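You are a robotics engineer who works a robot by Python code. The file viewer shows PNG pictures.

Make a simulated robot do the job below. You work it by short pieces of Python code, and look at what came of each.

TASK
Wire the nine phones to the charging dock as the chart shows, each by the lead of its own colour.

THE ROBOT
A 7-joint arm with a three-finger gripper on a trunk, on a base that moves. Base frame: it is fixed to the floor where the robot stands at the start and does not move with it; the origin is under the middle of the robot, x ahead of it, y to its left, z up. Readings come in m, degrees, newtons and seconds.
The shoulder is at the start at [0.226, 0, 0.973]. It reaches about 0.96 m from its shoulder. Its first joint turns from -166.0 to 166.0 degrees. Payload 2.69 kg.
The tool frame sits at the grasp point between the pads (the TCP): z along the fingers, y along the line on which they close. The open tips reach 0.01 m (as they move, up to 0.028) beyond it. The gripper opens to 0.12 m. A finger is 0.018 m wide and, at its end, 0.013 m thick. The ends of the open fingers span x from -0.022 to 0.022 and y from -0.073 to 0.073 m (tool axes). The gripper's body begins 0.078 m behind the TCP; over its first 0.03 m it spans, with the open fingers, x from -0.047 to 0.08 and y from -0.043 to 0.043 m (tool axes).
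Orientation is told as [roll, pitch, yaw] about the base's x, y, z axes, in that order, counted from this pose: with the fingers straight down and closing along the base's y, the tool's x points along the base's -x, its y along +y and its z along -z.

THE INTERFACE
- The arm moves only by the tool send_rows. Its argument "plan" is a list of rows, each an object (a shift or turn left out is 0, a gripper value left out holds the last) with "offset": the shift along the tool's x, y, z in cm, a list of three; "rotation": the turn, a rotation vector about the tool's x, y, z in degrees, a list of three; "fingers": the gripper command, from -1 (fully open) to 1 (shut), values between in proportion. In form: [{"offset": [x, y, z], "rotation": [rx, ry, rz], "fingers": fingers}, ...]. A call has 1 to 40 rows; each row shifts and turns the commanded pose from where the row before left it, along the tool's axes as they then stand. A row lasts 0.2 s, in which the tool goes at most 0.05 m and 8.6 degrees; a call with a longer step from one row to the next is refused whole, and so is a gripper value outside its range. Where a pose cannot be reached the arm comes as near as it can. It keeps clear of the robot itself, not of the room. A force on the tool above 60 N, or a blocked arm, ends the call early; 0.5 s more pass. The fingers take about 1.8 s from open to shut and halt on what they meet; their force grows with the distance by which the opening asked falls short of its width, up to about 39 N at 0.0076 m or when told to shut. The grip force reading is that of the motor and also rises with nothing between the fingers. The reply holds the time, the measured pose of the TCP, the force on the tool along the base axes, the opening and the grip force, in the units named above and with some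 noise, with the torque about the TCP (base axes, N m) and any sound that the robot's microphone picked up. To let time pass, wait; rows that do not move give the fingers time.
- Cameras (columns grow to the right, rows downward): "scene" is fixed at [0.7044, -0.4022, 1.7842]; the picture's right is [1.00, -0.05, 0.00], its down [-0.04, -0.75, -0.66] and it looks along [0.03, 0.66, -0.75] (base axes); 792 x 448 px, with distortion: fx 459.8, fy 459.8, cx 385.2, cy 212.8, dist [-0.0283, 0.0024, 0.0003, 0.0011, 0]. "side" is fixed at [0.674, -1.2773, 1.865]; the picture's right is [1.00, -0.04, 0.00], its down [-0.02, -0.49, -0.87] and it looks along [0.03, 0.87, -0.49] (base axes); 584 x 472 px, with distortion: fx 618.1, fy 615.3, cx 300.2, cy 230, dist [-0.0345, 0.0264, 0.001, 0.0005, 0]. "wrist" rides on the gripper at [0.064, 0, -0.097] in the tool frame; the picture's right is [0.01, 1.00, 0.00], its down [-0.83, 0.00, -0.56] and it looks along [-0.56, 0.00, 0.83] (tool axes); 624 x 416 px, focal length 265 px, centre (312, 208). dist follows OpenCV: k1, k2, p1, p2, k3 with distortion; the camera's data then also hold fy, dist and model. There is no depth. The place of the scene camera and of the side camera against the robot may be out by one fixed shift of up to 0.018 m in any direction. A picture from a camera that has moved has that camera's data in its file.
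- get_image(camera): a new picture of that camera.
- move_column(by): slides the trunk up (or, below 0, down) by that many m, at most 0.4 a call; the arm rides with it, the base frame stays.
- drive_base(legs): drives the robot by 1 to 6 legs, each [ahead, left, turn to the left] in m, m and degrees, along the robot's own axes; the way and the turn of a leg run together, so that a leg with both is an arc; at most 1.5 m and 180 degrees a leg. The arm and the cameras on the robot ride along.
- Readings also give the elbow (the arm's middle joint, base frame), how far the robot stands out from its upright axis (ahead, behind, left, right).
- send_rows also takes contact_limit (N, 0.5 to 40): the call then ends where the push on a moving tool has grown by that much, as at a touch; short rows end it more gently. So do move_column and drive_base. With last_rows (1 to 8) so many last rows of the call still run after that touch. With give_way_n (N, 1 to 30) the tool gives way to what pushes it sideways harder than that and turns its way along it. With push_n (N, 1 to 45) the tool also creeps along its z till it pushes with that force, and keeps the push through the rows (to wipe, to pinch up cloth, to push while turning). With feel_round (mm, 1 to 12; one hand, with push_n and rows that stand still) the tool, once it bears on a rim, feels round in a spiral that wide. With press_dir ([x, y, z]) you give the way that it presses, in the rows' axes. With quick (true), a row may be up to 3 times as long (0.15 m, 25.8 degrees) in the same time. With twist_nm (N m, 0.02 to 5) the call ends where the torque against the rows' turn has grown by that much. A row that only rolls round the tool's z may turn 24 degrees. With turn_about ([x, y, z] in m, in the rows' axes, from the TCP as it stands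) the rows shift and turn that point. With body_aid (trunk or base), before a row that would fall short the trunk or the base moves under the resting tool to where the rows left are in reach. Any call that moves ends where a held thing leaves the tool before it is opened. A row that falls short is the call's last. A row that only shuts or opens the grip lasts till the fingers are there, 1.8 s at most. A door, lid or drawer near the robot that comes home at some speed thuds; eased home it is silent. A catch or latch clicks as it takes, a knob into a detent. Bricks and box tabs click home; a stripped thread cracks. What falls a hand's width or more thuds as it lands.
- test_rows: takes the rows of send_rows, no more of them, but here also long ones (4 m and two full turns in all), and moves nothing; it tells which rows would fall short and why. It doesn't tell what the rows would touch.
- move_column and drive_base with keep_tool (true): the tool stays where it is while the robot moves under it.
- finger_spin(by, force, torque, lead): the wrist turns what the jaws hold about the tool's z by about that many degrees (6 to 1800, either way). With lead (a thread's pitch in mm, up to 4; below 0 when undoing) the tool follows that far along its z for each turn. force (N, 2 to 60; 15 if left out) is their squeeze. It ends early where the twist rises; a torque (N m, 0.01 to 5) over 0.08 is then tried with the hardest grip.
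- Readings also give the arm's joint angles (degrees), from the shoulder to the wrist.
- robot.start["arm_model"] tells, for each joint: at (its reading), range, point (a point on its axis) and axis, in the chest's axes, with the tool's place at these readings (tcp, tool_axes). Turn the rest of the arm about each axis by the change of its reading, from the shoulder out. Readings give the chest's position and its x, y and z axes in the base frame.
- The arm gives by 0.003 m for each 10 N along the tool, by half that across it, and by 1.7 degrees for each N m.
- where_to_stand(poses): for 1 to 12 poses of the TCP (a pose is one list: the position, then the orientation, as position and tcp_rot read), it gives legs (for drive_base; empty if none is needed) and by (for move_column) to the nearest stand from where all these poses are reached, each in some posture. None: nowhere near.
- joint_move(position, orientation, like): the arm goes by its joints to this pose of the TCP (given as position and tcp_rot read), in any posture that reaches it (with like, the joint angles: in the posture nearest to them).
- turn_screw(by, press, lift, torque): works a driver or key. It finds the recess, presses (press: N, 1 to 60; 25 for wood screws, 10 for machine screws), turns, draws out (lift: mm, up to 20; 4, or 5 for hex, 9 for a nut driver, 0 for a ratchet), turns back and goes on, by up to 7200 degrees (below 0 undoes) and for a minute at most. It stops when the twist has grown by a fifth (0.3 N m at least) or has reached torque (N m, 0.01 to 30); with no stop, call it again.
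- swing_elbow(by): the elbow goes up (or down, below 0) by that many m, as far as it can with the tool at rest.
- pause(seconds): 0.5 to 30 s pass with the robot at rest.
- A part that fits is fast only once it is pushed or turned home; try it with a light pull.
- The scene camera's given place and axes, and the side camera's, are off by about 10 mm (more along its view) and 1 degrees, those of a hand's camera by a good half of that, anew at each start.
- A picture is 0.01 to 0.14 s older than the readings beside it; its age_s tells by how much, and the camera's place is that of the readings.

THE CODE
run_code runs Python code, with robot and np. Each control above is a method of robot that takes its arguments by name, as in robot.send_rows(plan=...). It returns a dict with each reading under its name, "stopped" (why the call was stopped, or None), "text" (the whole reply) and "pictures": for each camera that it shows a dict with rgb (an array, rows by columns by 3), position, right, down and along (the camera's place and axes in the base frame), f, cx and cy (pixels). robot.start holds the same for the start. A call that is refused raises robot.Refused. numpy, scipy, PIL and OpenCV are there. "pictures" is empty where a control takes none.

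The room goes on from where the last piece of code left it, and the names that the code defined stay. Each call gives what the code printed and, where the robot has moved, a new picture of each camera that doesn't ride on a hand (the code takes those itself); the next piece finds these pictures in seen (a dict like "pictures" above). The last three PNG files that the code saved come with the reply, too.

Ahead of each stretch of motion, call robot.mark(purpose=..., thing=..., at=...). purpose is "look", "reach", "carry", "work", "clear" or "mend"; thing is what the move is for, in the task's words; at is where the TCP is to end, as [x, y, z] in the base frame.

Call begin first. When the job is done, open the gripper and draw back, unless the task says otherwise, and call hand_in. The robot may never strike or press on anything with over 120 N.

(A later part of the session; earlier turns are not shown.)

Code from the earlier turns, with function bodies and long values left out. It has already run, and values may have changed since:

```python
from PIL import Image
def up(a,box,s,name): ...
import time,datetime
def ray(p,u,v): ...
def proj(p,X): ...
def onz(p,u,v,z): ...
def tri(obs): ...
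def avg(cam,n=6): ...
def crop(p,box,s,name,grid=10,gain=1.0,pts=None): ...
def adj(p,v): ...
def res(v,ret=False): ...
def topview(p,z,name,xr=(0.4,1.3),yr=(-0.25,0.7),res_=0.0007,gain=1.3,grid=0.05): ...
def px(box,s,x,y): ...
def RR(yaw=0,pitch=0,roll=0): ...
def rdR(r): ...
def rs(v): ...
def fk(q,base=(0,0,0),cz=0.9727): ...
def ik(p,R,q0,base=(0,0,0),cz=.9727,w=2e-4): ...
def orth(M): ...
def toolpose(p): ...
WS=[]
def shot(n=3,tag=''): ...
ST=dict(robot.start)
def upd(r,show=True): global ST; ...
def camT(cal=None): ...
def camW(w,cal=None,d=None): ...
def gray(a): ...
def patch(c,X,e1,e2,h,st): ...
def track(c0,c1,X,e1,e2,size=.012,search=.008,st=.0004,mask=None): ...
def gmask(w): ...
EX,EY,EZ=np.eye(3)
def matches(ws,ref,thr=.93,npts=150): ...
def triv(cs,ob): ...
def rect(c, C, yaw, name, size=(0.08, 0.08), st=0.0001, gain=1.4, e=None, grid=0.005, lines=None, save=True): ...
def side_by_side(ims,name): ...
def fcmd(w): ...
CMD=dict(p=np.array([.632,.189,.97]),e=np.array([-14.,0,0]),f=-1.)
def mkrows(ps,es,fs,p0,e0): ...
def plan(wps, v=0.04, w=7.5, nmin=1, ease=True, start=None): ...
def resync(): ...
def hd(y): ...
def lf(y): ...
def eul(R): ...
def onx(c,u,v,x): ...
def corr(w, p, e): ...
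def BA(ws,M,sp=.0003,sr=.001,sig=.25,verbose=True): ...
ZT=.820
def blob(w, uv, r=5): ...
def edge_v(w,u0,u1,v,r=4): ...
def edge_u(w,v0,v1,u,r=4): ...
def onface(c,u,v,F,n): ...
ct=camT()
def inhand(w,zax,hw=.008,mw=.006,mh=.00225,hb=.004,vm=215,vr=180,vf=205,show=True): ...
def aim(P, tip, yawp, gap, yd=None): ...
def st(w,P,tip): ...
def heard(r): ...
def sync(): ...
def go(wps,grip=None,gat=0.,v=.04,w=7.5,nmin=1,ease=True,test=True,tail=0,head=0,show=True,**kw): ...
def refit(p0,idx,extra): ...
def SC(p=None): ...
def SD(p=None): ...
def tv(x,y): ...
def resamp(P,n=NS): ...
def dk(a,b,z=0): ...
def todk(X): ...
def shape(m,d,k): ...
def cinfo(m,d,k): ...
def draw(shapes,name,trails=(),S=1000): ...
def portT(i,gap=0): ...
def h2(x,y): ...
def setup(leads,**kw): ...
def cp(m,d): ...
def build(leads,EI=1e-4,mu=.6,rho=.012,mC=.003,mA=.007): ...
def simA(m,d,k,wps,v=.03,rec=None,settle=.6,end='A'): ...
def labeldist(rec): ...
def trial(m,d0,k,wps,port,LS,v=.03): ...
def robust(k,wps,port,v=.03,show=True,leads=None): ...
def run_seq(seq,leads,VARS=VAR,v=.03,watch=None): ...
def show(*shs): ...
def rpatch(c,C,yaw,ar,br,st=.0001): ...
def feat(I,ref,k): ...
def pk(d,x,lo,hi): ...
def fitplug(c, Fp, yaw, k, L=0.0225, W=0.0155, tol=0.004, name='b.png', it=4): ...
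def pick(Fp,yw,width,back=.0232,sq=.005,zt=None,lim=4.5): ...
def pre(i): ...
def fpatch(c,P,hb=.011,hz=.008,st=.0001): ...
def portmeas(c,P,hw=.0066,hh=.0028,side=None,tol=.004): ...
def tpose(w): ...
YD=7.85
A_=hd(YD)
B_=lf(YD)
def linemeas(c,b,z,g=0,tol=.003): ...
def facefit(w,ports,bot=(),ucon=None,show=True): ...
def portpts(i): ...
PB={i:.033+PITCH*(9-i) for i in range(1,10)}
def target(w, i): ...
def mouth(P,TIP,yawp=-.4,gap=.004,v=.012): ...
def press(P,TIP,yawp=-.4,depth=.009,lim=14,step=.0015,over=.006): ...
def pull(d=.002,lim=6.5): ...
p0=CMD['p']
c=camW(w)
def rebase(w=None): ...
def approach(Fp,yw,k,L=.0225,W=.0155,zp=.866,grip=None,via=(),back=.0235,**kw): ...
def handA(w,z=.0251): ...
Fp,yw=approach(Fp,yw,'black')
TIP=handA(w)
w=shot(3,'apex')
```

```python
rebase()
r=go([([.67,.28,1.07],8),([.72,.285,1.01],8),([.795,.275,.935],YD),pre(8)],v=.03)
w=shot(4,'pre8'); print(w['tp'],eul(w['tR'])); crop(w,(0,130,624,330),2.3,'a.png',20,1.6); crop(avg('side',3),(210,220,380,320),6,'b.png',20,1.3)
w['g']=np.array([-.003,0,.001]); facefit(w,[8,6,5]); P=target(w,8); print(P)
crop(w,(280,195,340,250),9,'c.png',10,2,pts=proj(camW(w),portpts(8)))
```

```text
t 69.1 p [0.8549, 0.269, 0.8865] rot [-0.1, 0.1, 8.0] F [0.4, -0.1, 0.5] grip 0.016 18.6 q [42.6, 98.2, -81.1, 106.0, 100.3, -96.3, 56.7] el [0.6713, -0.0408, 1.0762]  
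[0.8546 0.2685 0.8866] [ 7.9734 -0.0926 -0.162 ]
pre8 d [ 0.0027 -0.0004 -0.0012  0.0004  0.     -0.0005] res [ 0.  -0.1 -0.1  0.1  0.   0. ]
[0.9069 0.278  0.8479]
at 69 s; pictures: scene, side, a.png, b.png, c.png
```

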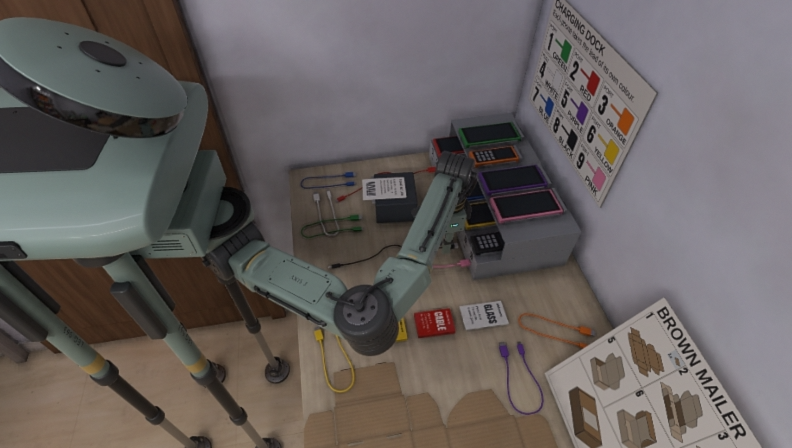

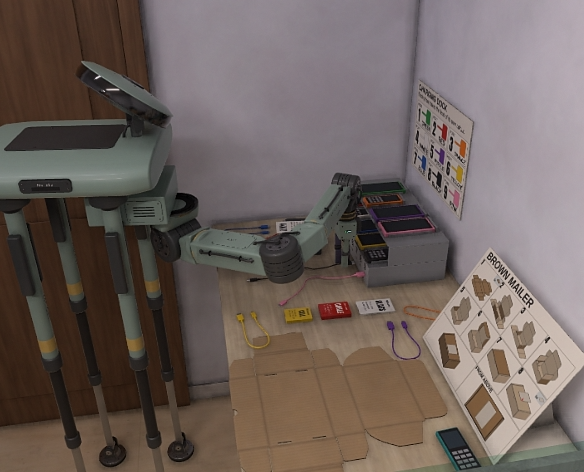

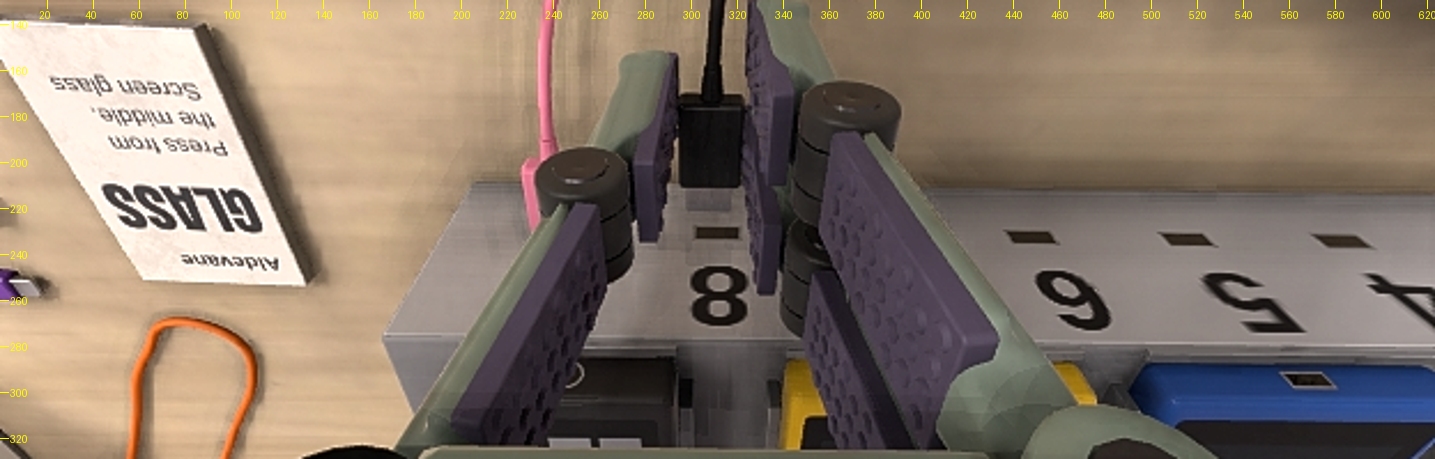

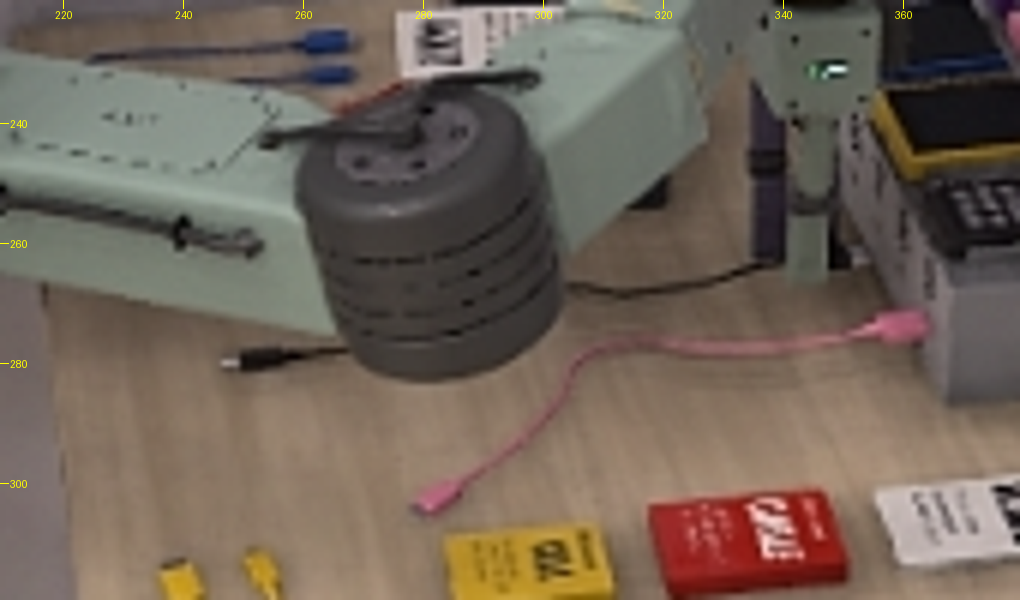

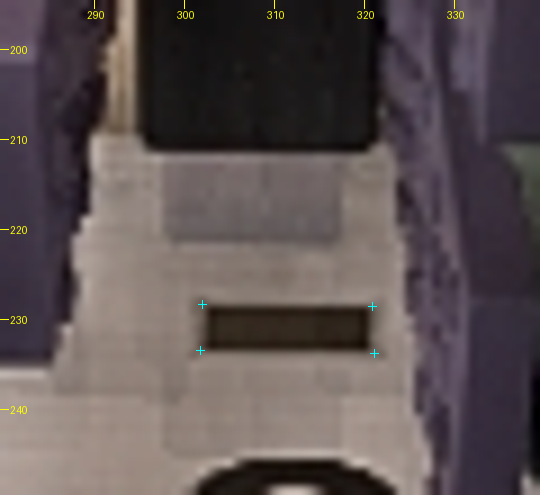

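```python
def mouthfit(w,i,nb,dprev):
    c=camW(w,d=dprev); Pp=dk(0,PB[i],.0267); u,v=proj(c,Pp+EZ*.0015); ul=proj(c,Pp-B_*.0065)[0]; ur=proj(c,Pp+B_*.0065)[0]
    vt=edge_v(w,u-5,u+5,proj(c,Pp+EZ*.0028)[1]+.5,2); vv=int(round(vt-1.6))
    a=edge_u(w,vv-1,vv+1,ul,3); b=edge_u(w,vv-1,vv+1,ur,3)
    w['g']=-dprev[:3]; facefit(w,nb,ucon=(i,(a+b)/2) if 19<b-a<23 else None); print('slot',round(a,1),round(b,1),'top',round(vt,1),'pred',proj(camW(w),Pp+EZ*.0028))
    return target(w,i)
def press(P,TIP,yawp=-.4,depth=.0085,lim=20,step=.0015,over=.011,fing=None):
    p,y=aim(P,TIP,yawp,.002); p,e=corr(WS[-1],p,y); n=int(np.ceil((depth+.002+over)/step))
    ps=[p]+[p+A_*step*k for k in range(1,n+1)]
    r=upd(robot.send_rows(plan=mkrows(ps,[e]*len(ps),[fing]*len(ps),CMD['p'],CMD['e']),contact_limit=lim)); print(heard(r),r['wrist_torque'])
    w=shot(3,'in'); print('tip-port',st(w,P,TIP)); CMD['e']=e
    CMD['p']=p+A_*((w['tp']-p)@A_) if r['stopped'] else ps[-1]
    return r
def pull(F=3.,k=2900):
    f=np.array(ST['ft_force']); d=(F-f@A_)/k
    r=go([(CMD['p']-A_*d+B_*(f@B_)/4000,None)],v=max(.0007,d/5),ease=False,test=False,tail=2); w=shot(2,'pull'); return r
def release(grip,wps,**kw):
    p0=CMD['p']; return go([(p0+[0,0,.02]-A_*.001,YD),(p0+[0,0,.07]-A_*.015,None)]+wps,grip=fcmd(grip),head=1,**kw)
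dprev=WS[-1]['d'].copy()
w=mouth(P,TIP); P=mouthfit(w,8,[6,5],dprev); print(P,st(w,P,TIP)); crop(w,(280,185,340,250),7,'a.png',10,2,pts=proj(camW(w),portpts(8)))
robot.mark(purpose='work',thing='press black plug into port 8',at=[float(x) for x in portT(8)])
r=press(P,TIP); crop(WS[-1],(280,160,340,250),6,'b.png',10,2)
if heard(r): pull(); print(st(WS[-1],P,TIP)); crop(WS[-1],(280,160,340,250),6,'c.png',10,2)
```

```text
t 70.0 p [0.8713, 0.2737, 0.8707] rot [-0.1, 0.1, 8.0] F [-0.2, 0.4, -0.3] grip 0.016 18.5 q [40.6, 96.9, -82.9, 103.0, 98.4, -95.5, 55.4] el [0.6784, -0.0299, 1.0677]  
tip-port (array([-4.12,  0.46, -1.7 ]), array([ 7.92,  0.03, -0.19]))
mouth d [ 0.0033 -0.0003 -0.0004 -0.0007 -0.0001  0.    ] res [ 0.2  0.2 -0.2 -0.2]
slot 296.5 317.7 top 228.8 pred [307.0194 228.5887]
[0.9063 0.278  0.8471] (array([-3.5 ,  0.41, -0.97]), array([ 7.92,  0.03, -0.19]))
t 73.6 p [0.8847, 0.2748, 0.8728] rot [0.3, 0.8, 8.8] F [-3.4, 0.9, -2.4] grip 0.0164 19.1 q [39.1, 96.4, -82.6, 99.4, 98.4, -96.5, 52.5] el [0.6858, -0.0223, 1.062] STOP stopped in row 15: the force on the tool changed by as much as was asked; the commanded pose now lies on the row's line, as far along as the tool got
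['heard: snap'] [0.04, 0.11, 0.07]
tip-port (array([10.87,  0.66,  1.24]), array([8.89, 0.86, 0.21]))
t 74.9 p [0.8844, 0.2749, 0.8726] rot [0.3, 0.3, 8.4] F [2.2, 0.9, -2.6] grip 0.0161 19.0 q [39.3, 96.4, -82.5, 100.0, 98.0, -96.2, 53.2] el [0.6826, -0.0233, 1.0652]  
(array([10.97, -0.77,  0.29]), array([8.47, 0.29, 0.22]))
at 75 s; pictures: scene, side, a.png, b.png, c.png
```

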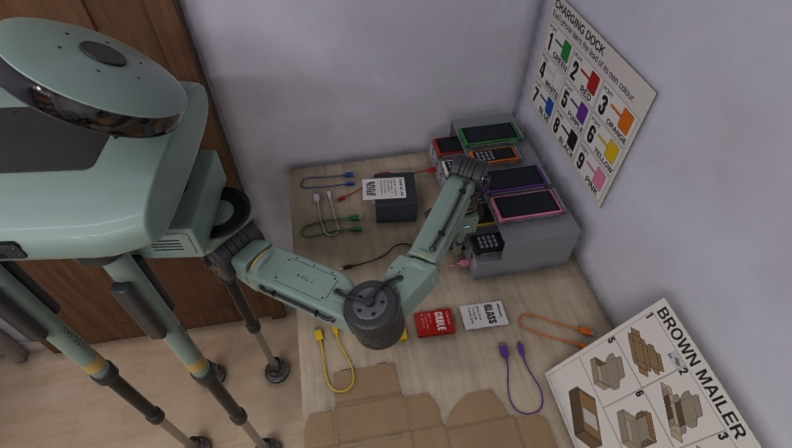

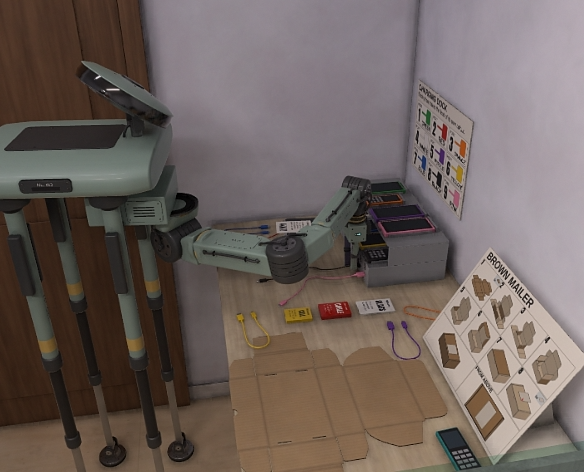

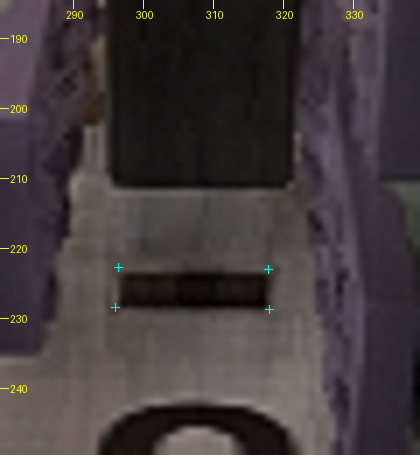

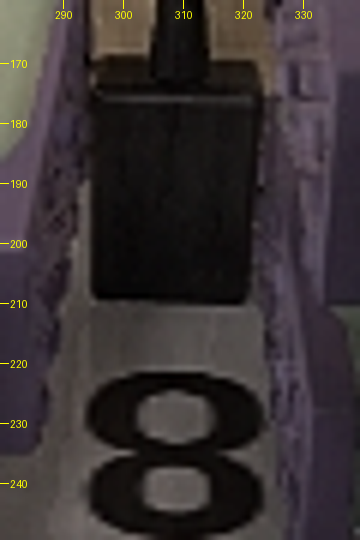

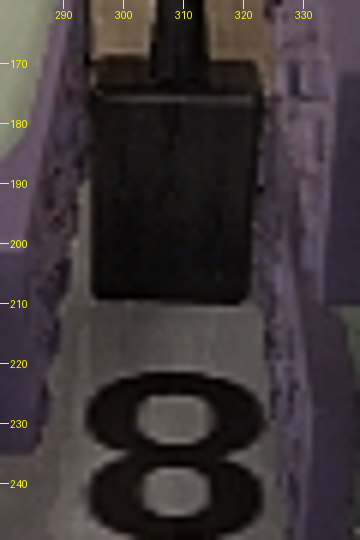

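```python
robot.mark(purpose='clear',thing='black plug in port 8',at=[0.74,0.27,1.02])
r=release(.021,[([.74,.27,1.02],None)])
S2=SC(); D2=SD(); w=shot(3,'h'); crop(w,(0,0,624,416),2,'a.png',0,1.2)
Xc=onz(D2,255.5,277.5,ZT+.004); print(Xc); topview(D2,ZT+.004,'b.png',xr=(.55,.95),yr=(.05,.45),res_=.0006); topview(S2,ZT+.004,'c.png',xr=(.55,.95),yr=(.05,.45),res_=.0006)
```

```text
t 77.4 p [0.7385, 0.268, 1.0226] rot [-0.3, 0.2, 7.8] F [-0.3, -0.2, 0.4] grip 0.0213 0.0 q [50.6, 110.9, -63.3, 117.1, 121.3, -102.5, 67.1] el [0.6209, -0.0627, 1.1673]  
[0.5905 0.2621 0.824 ]
at 77 s; pictures: scene, side, a.png, b.png, c.png
```

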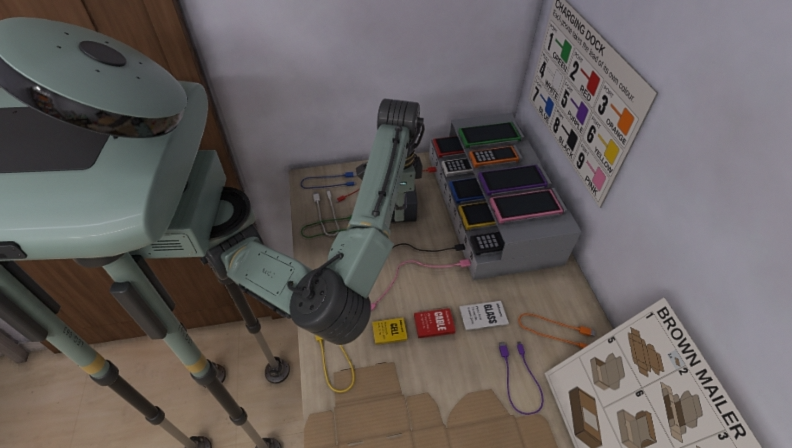

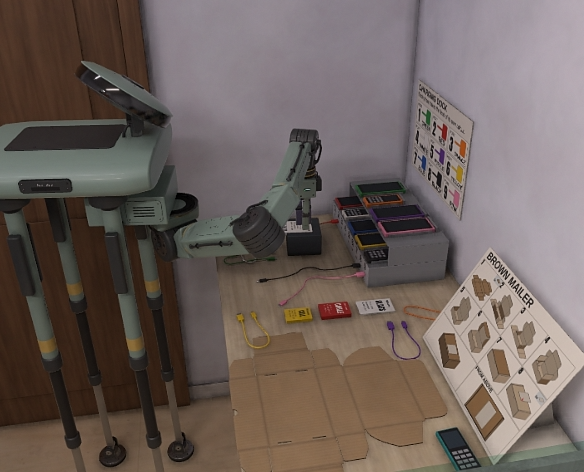

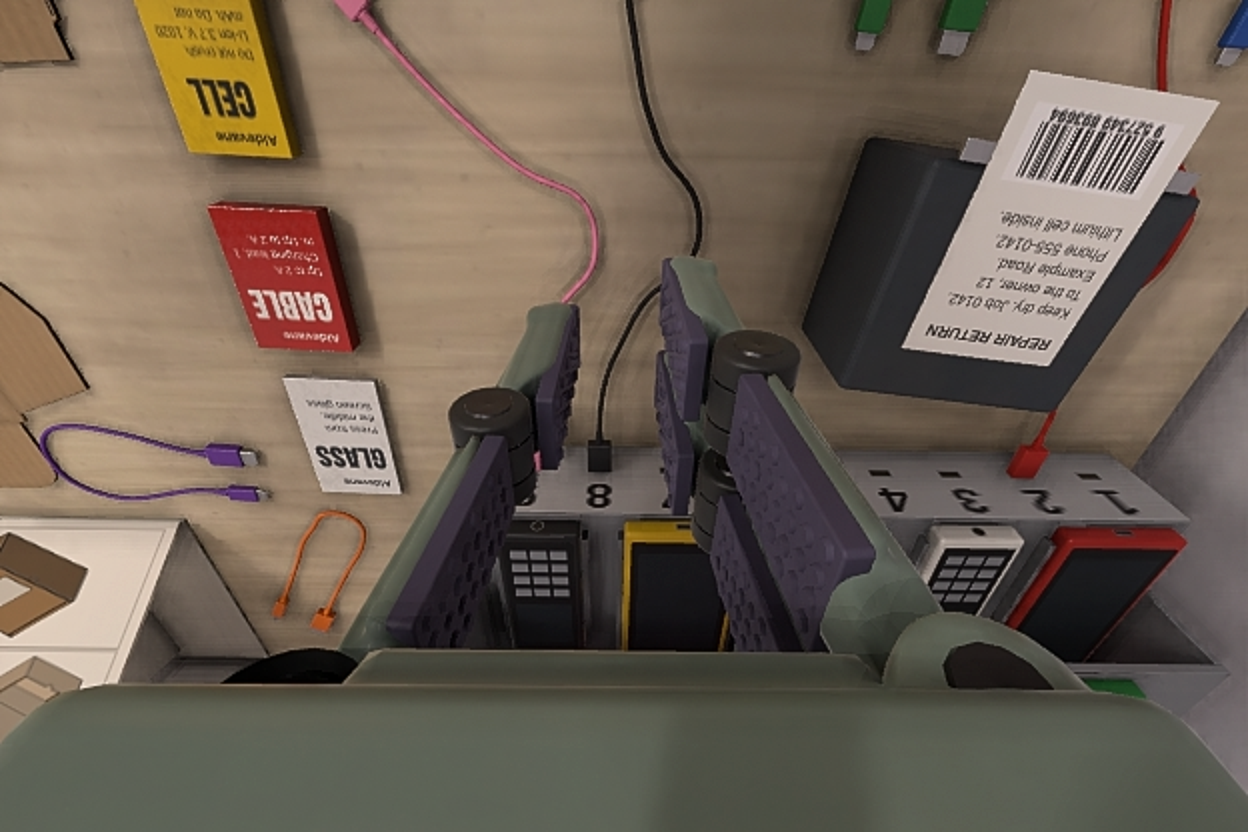

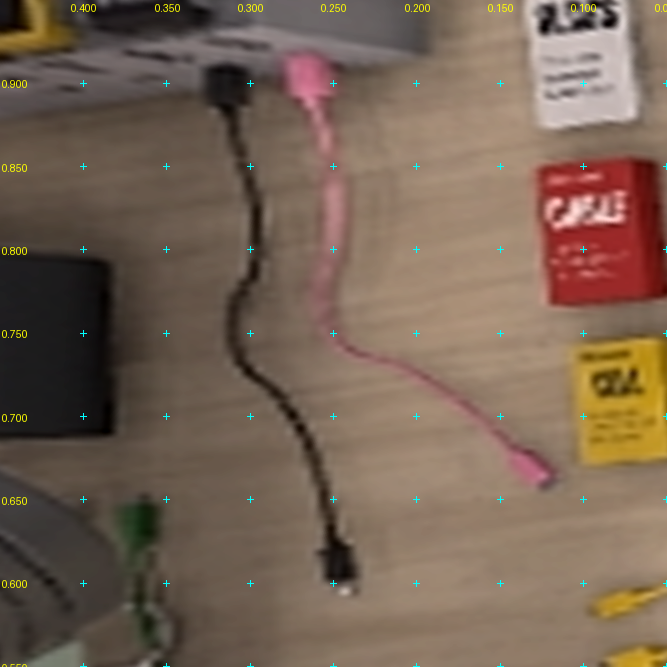

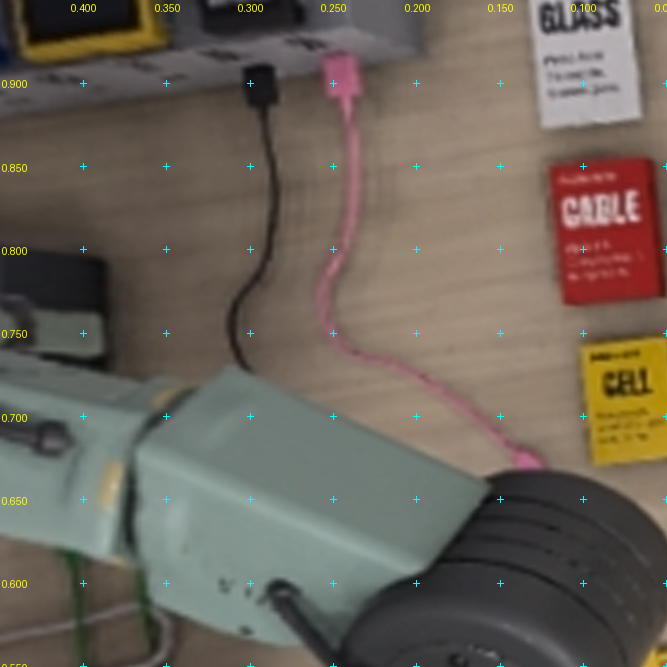

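```python
BASE=(0.159,0.175,0.1); CZ=1.021
tp=np.array([.628,.251,.985]); q,err,el=ik(tp,RR(-168),np.array([55,112,-60,130,-55,95,70.]),BASE,CZ); print(np.round(q),err,el)
robot.mark(purpose='reach',thing='black lead, phone plug',at=[0.623,0.25,0.85])
try:
    r=upd(robot.joint_move(position=list(tp),orientation=[0,0,-168],like=[float(x) for x in q]))
    CMD['e']=np.array([-168.,0,0]); w=shot(4,'h'); rebase(); crop(w,(0,0,624,416),2,'a.png',0); c=camW(w)
    rect(c,[.612,.248,ZT+.008],-168,'b.png',size=(.07,.07),gain=1.8)
except robot.Refused as e: print(e)
```

```text
[ 61. 110. -56. 138. -51.  96.  73.] 1.2269781651010743e-06 [ 0.5701 -0.1013  1.1625]
t 83.1 p [0.6287, 0.2515, 0.9852] rot [0.0, 0.2, -168.1] F [0.2, -0.3, 0.0] grip 0.0213 0.1 q [62.0, 110.4, -55.7, 138.3, -51.1, 95.0, 72.7] el [0.5663, -0.1032, 1.1656]
at 83 s; pictures: scene, side, a.png, b.png
```

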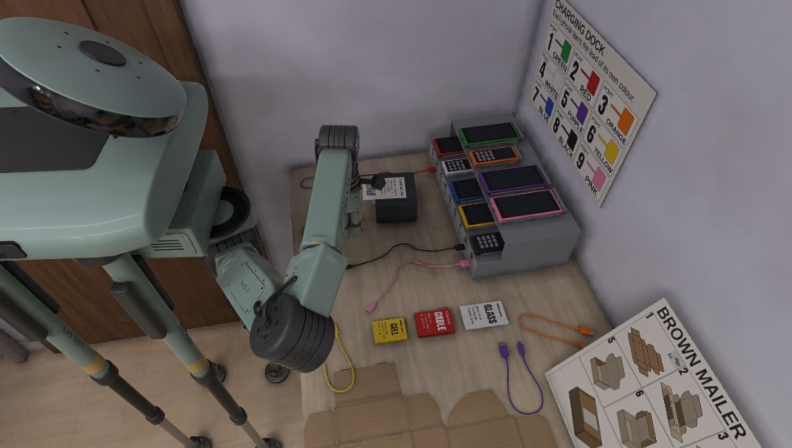

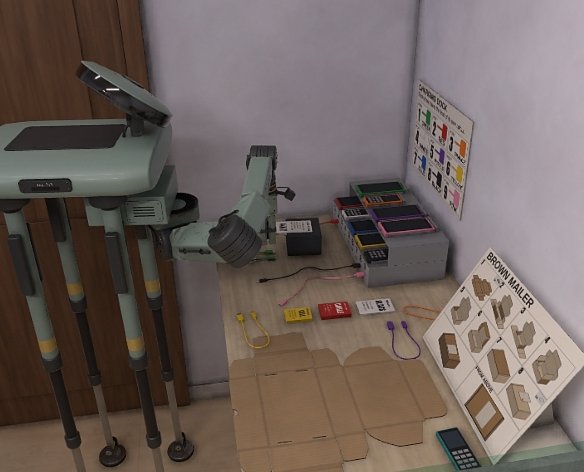

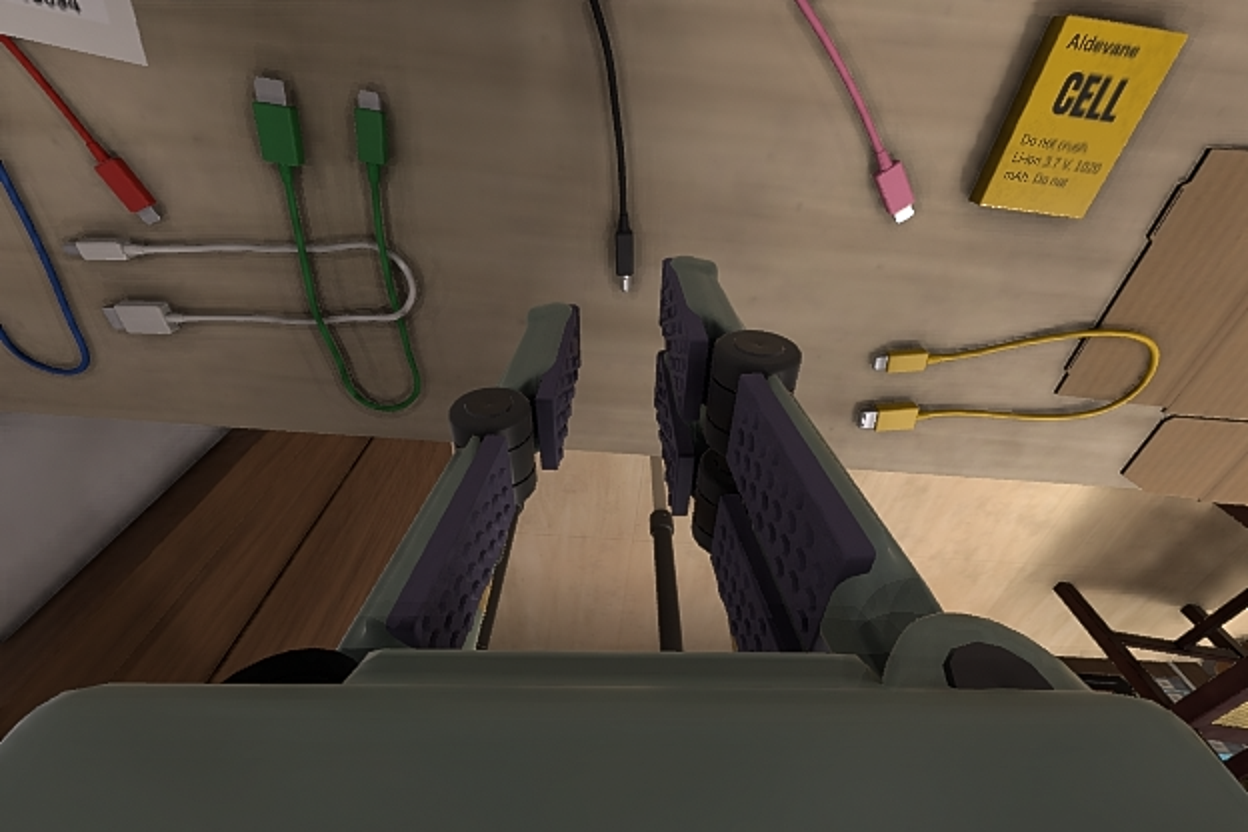

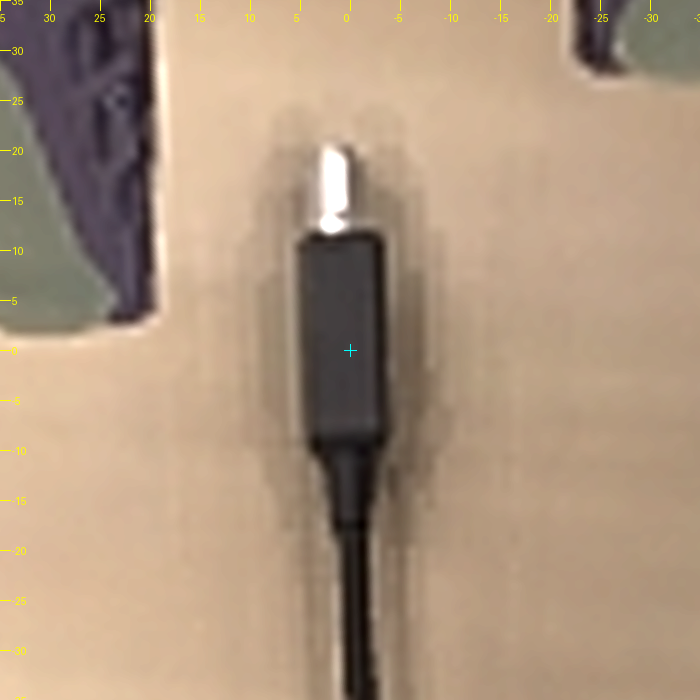

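```python
Fp,yw=fitplug(c,np.array([.612,.248,ZT+.009])+hd(-168)*.012+lf(-168)*.001,-167,'black',L=.021,W=.009,tol=.003)
Fp,yw=approach(Fp,yw,'black',L=.021,W=.009,grip=fcmd(.020),back=.023)
crop(WS[-1],(260,125,360,235),7,'a.png',10,1.8)
```

```text
front [0.6011 0.2446 0.829 ] yaw -166.3 W 0.0086 L 0.0218 scatter 0.00003
TEST: would fall short: row 4, 5 (row 4: joint 4 at its end (1 is at the shoulder); short by 0.013 m and 0.0 degrees; the last pose is in reach with the trunk moved by -0.05 m; with body_aid the robot looks for a place from which the rows are in reach)
front [0.6011 0.2446 0.829 ] yaw -166.2 W 0.0086 L 0.0218 scatter 0.00003
at 83 s; pictures: scene, side, b.png, a.png
```

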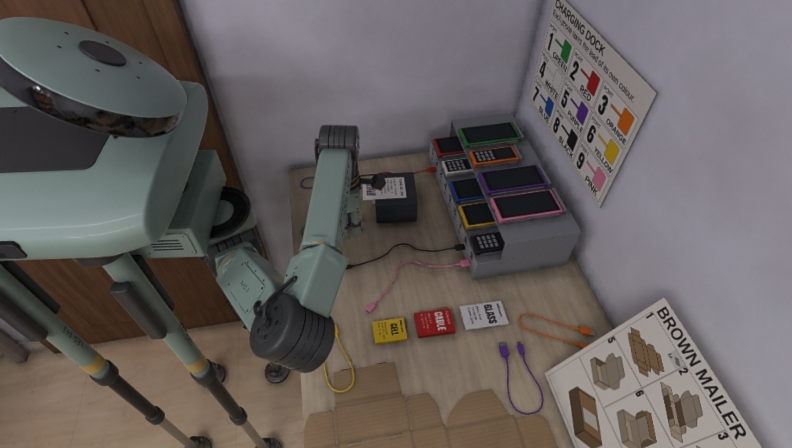

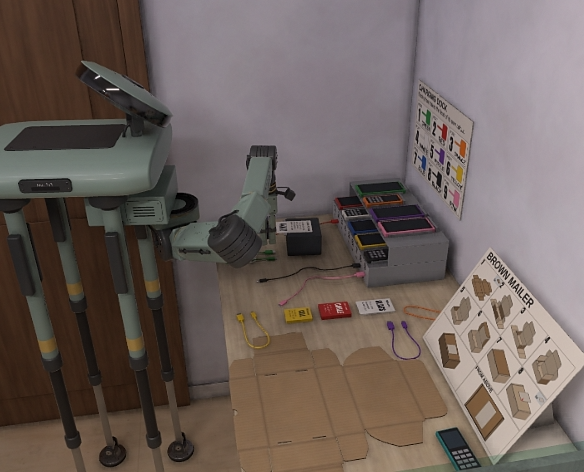

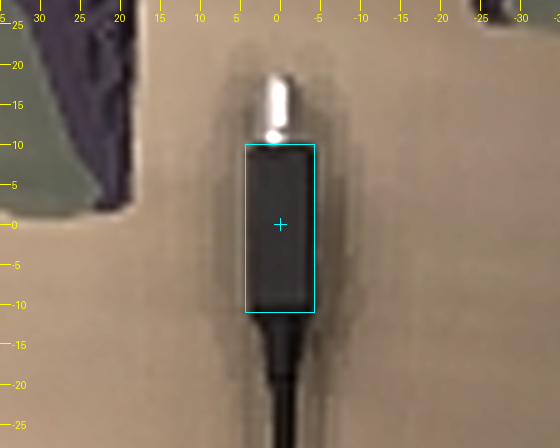

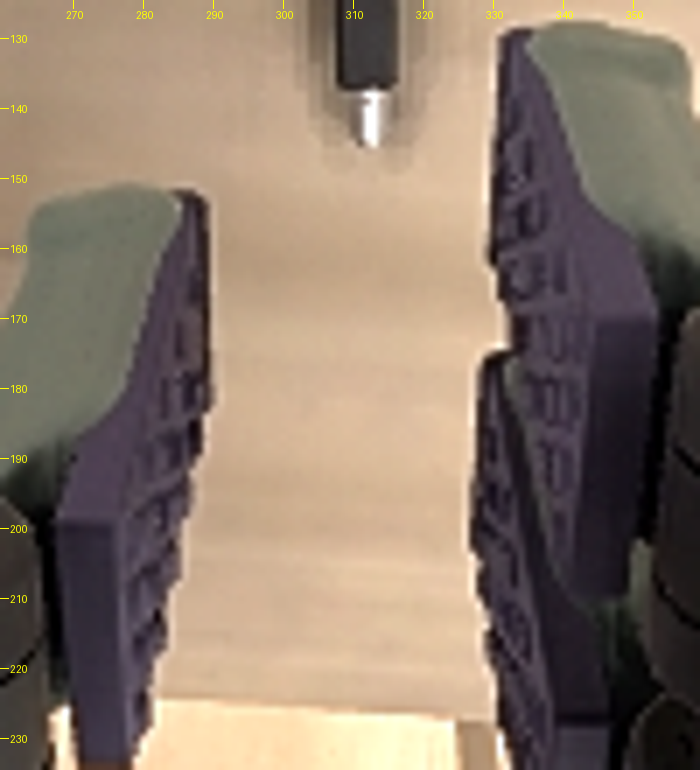

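```python
r=upd(robot.move_column(by=-0.08)); w=shot(3,'h')
Fp,yw=fitplug(camW(w),Fp,yw,'black',L=.021,W=.009,tol=.003)
Fp,yw=approach(Fp,yw,'black',L=.021,W=.009,back=.023)
crop(WS[-1],(260,125,360,235),7,'a.png',10,1.8)
```

```text
t 84.7 p [0.628, 0.2507, 0.9053] rot [0.0, 0.2, -168.0] F [0.4, -0.1, 0.3] grip 0.0213 0.2 q [62.1, 110.7, -55.6, 138.1, -51.0, 95.0, 72.5] el [0.5678, -0.1013, 1.0848]  
front [0.6032 0.2443 0.829 ] yaw -165.3 W 0.0083 L 0.0226 scatter 0.00004
t 85.4 p [0.6222, 0.2468, 0.8648] rot [0.3, -0.2, -165.4] F [-0.4, -0.1, 0.4] grip 0.0213 0.2 q [62.5, 108.1, -60.7, 143.2, -56.0, 91.9, 71.5] el [0.5702, -0.1111, 1.068]  
front [0.6028 0.2449 0.829 ] yaw -165.1 W 0.0081 L 0.0230 scatter 0.00005
at 85 s; pictures: scene, side, b.png, a.png
```

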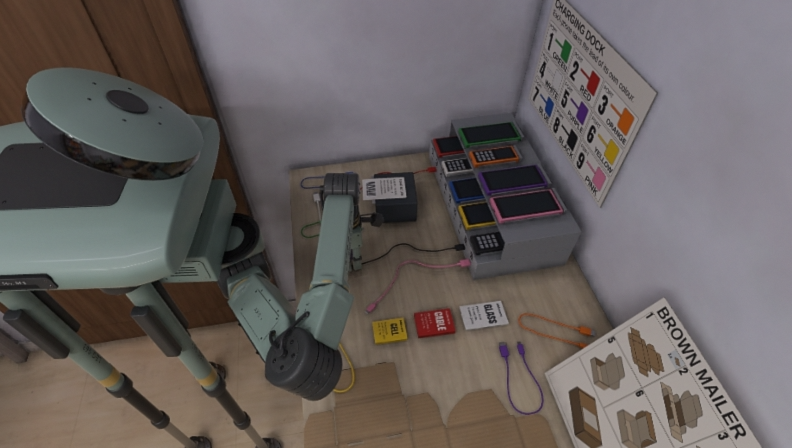

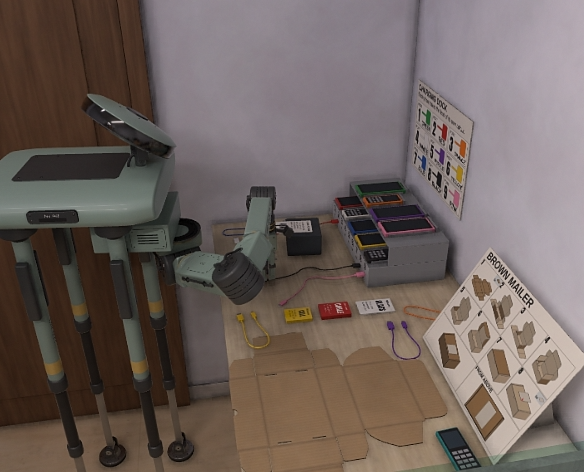

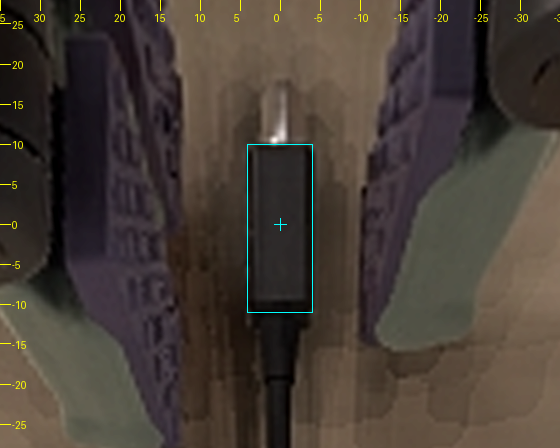

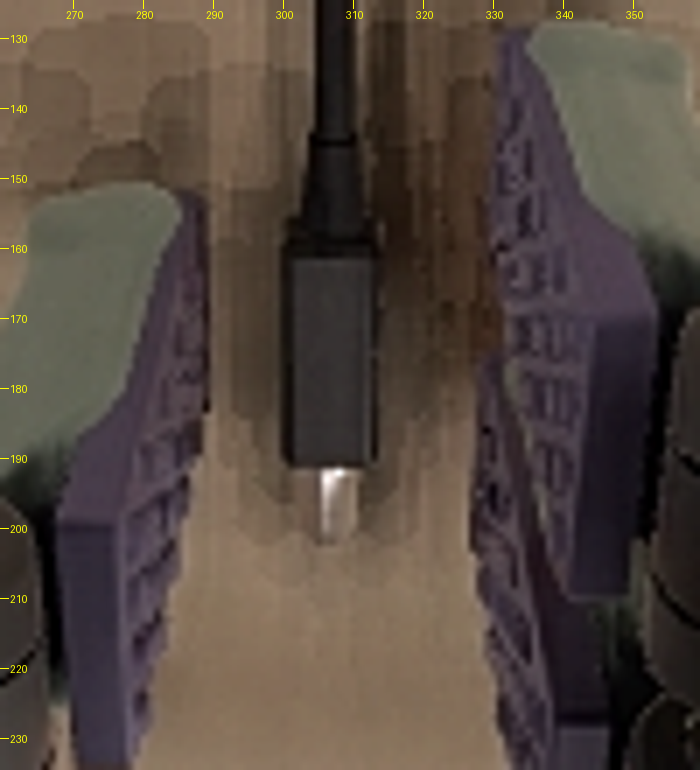

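```python
w=pick(Fp,yw,.008,back=.0224,sq=.006); print([l for l in ST['text'].split('\n') if 'touch' in l or 'short' in l]); crop(w,(275,150,345,235),9,'a.png',10,2.2)
byt={x['tag']:x for x in WS}
def faceview(w,b0,b1,z0,z1,a=.005,st=.00025,gain=1.6): return rect(camW(w),dk(a,(b0+b1)/2,(z0+z1)/2),0,'',size=(z1-z0,b1-b0),st=st,gain=gain,e=(EZ,B_),grid=.01,save=False)
ims=[faceview(x,0,.28,.055,.105) for x in (byt['front9'],byt['mouth9'],byt['pull9'],byt['pre8'])]
o=Image.new('RGB',(ims[0].width,sum(i.height for i in ims)))
for k,i in enumerate(ims): o.paste(i,(0,k*i.height))
o.save('b.png')
```

```text
t 88.2 p [0.6291, 0.2512, 0.8477] rot [-0.3, 0.1, -165.3] F [0.5, -0.4, -0.8] grip 0.009 37.8 q [61.7, 107.5, -64.1, 143.7, -59.1, 90.0, 71.6] el [0.577, -0.1076, 1.0625]  
[0.6284 0.2527 0.8479] [-165.2992    0.168    -0.3068] goal [0.6245 0.2507 0.8541]
['a touch in row 10; it went on from row 11']
at 88 s; pictures: scene, side, a.png, b.png
```

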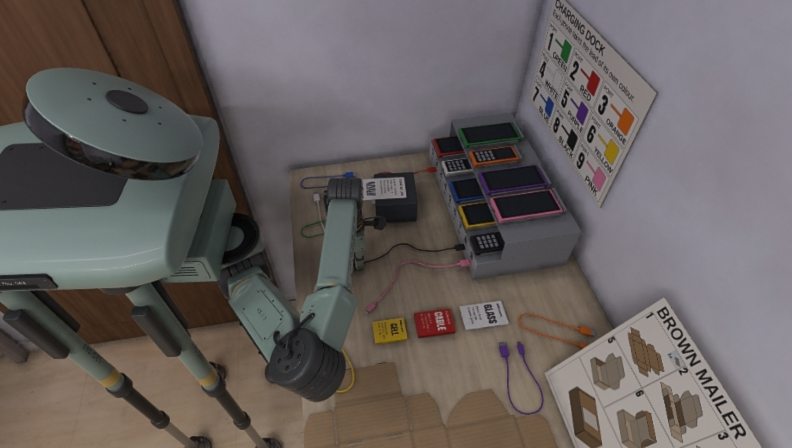

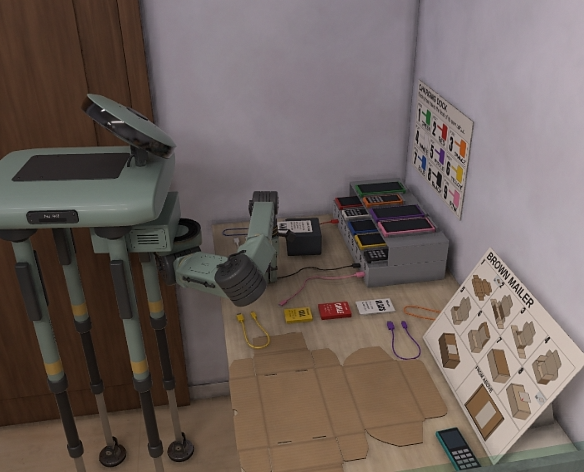

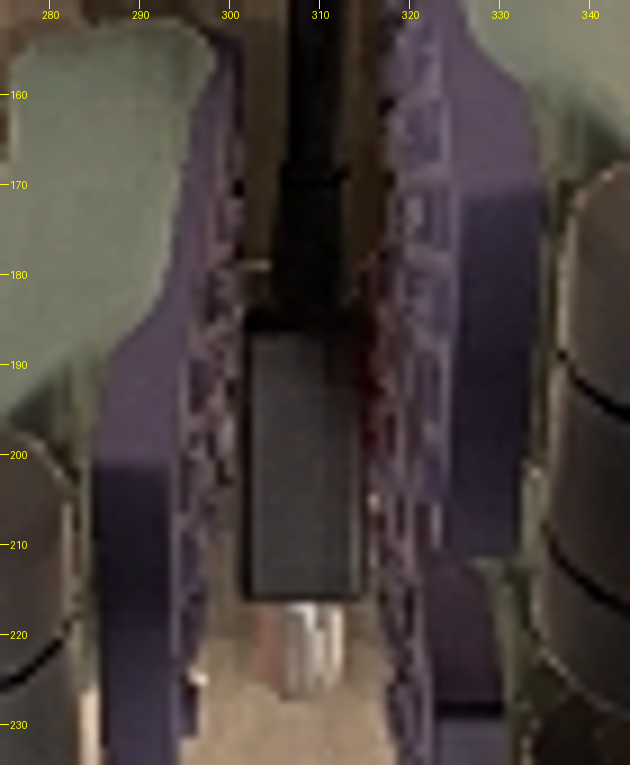

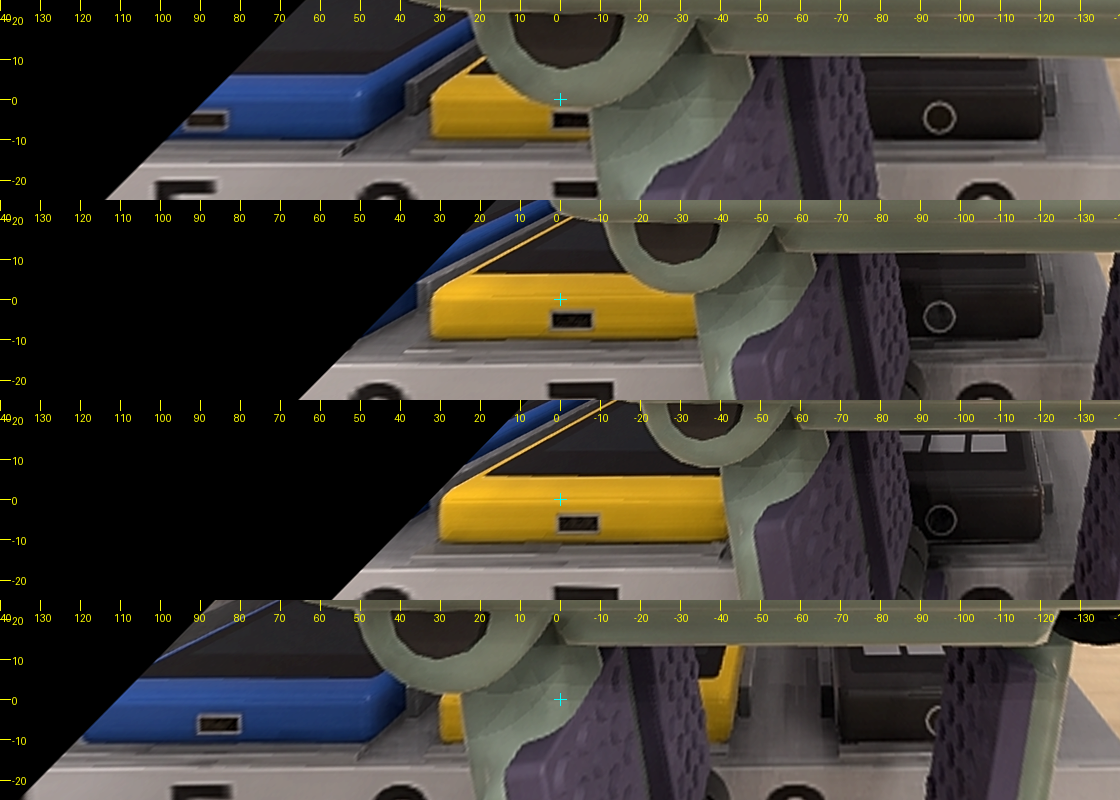

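```python
robot.mark(purpose='mend',thing='black lead, phone plug',at=[0.6245,0.2515,0.849])
rows=[{'fingers':fcmd(.014)},{'offset':[-.38,0,-.06]},{},{}]
r=upd(robot.send_rows(plan=rows)); w=shot(3,'open'); vf=edge_v(w,304,312,212,6); print(vf,onz(ct,308,vf,.021)); crop(w,(275,150,345,235),9,'a.png',10,2.2); print(w['tp'])
```

```text
t 89.4 p [0.6255, 0.2496, 0.8491] rot [-0.3, 0.1, -165.4] F [-0.4, 1.1, -0.4] grip 0.014 0.0 q [62.0, 107.5, -63.5, 144.1, -58.6, 90.1, 71.9] el [0.5739, -0.108, 1.0639]  
209.60464477874015 [-0.0228 -0.0003  0.021 ]
[0.6243 0.2512 0.8488]
at 89 s; pictures: scene, side, a.png
```

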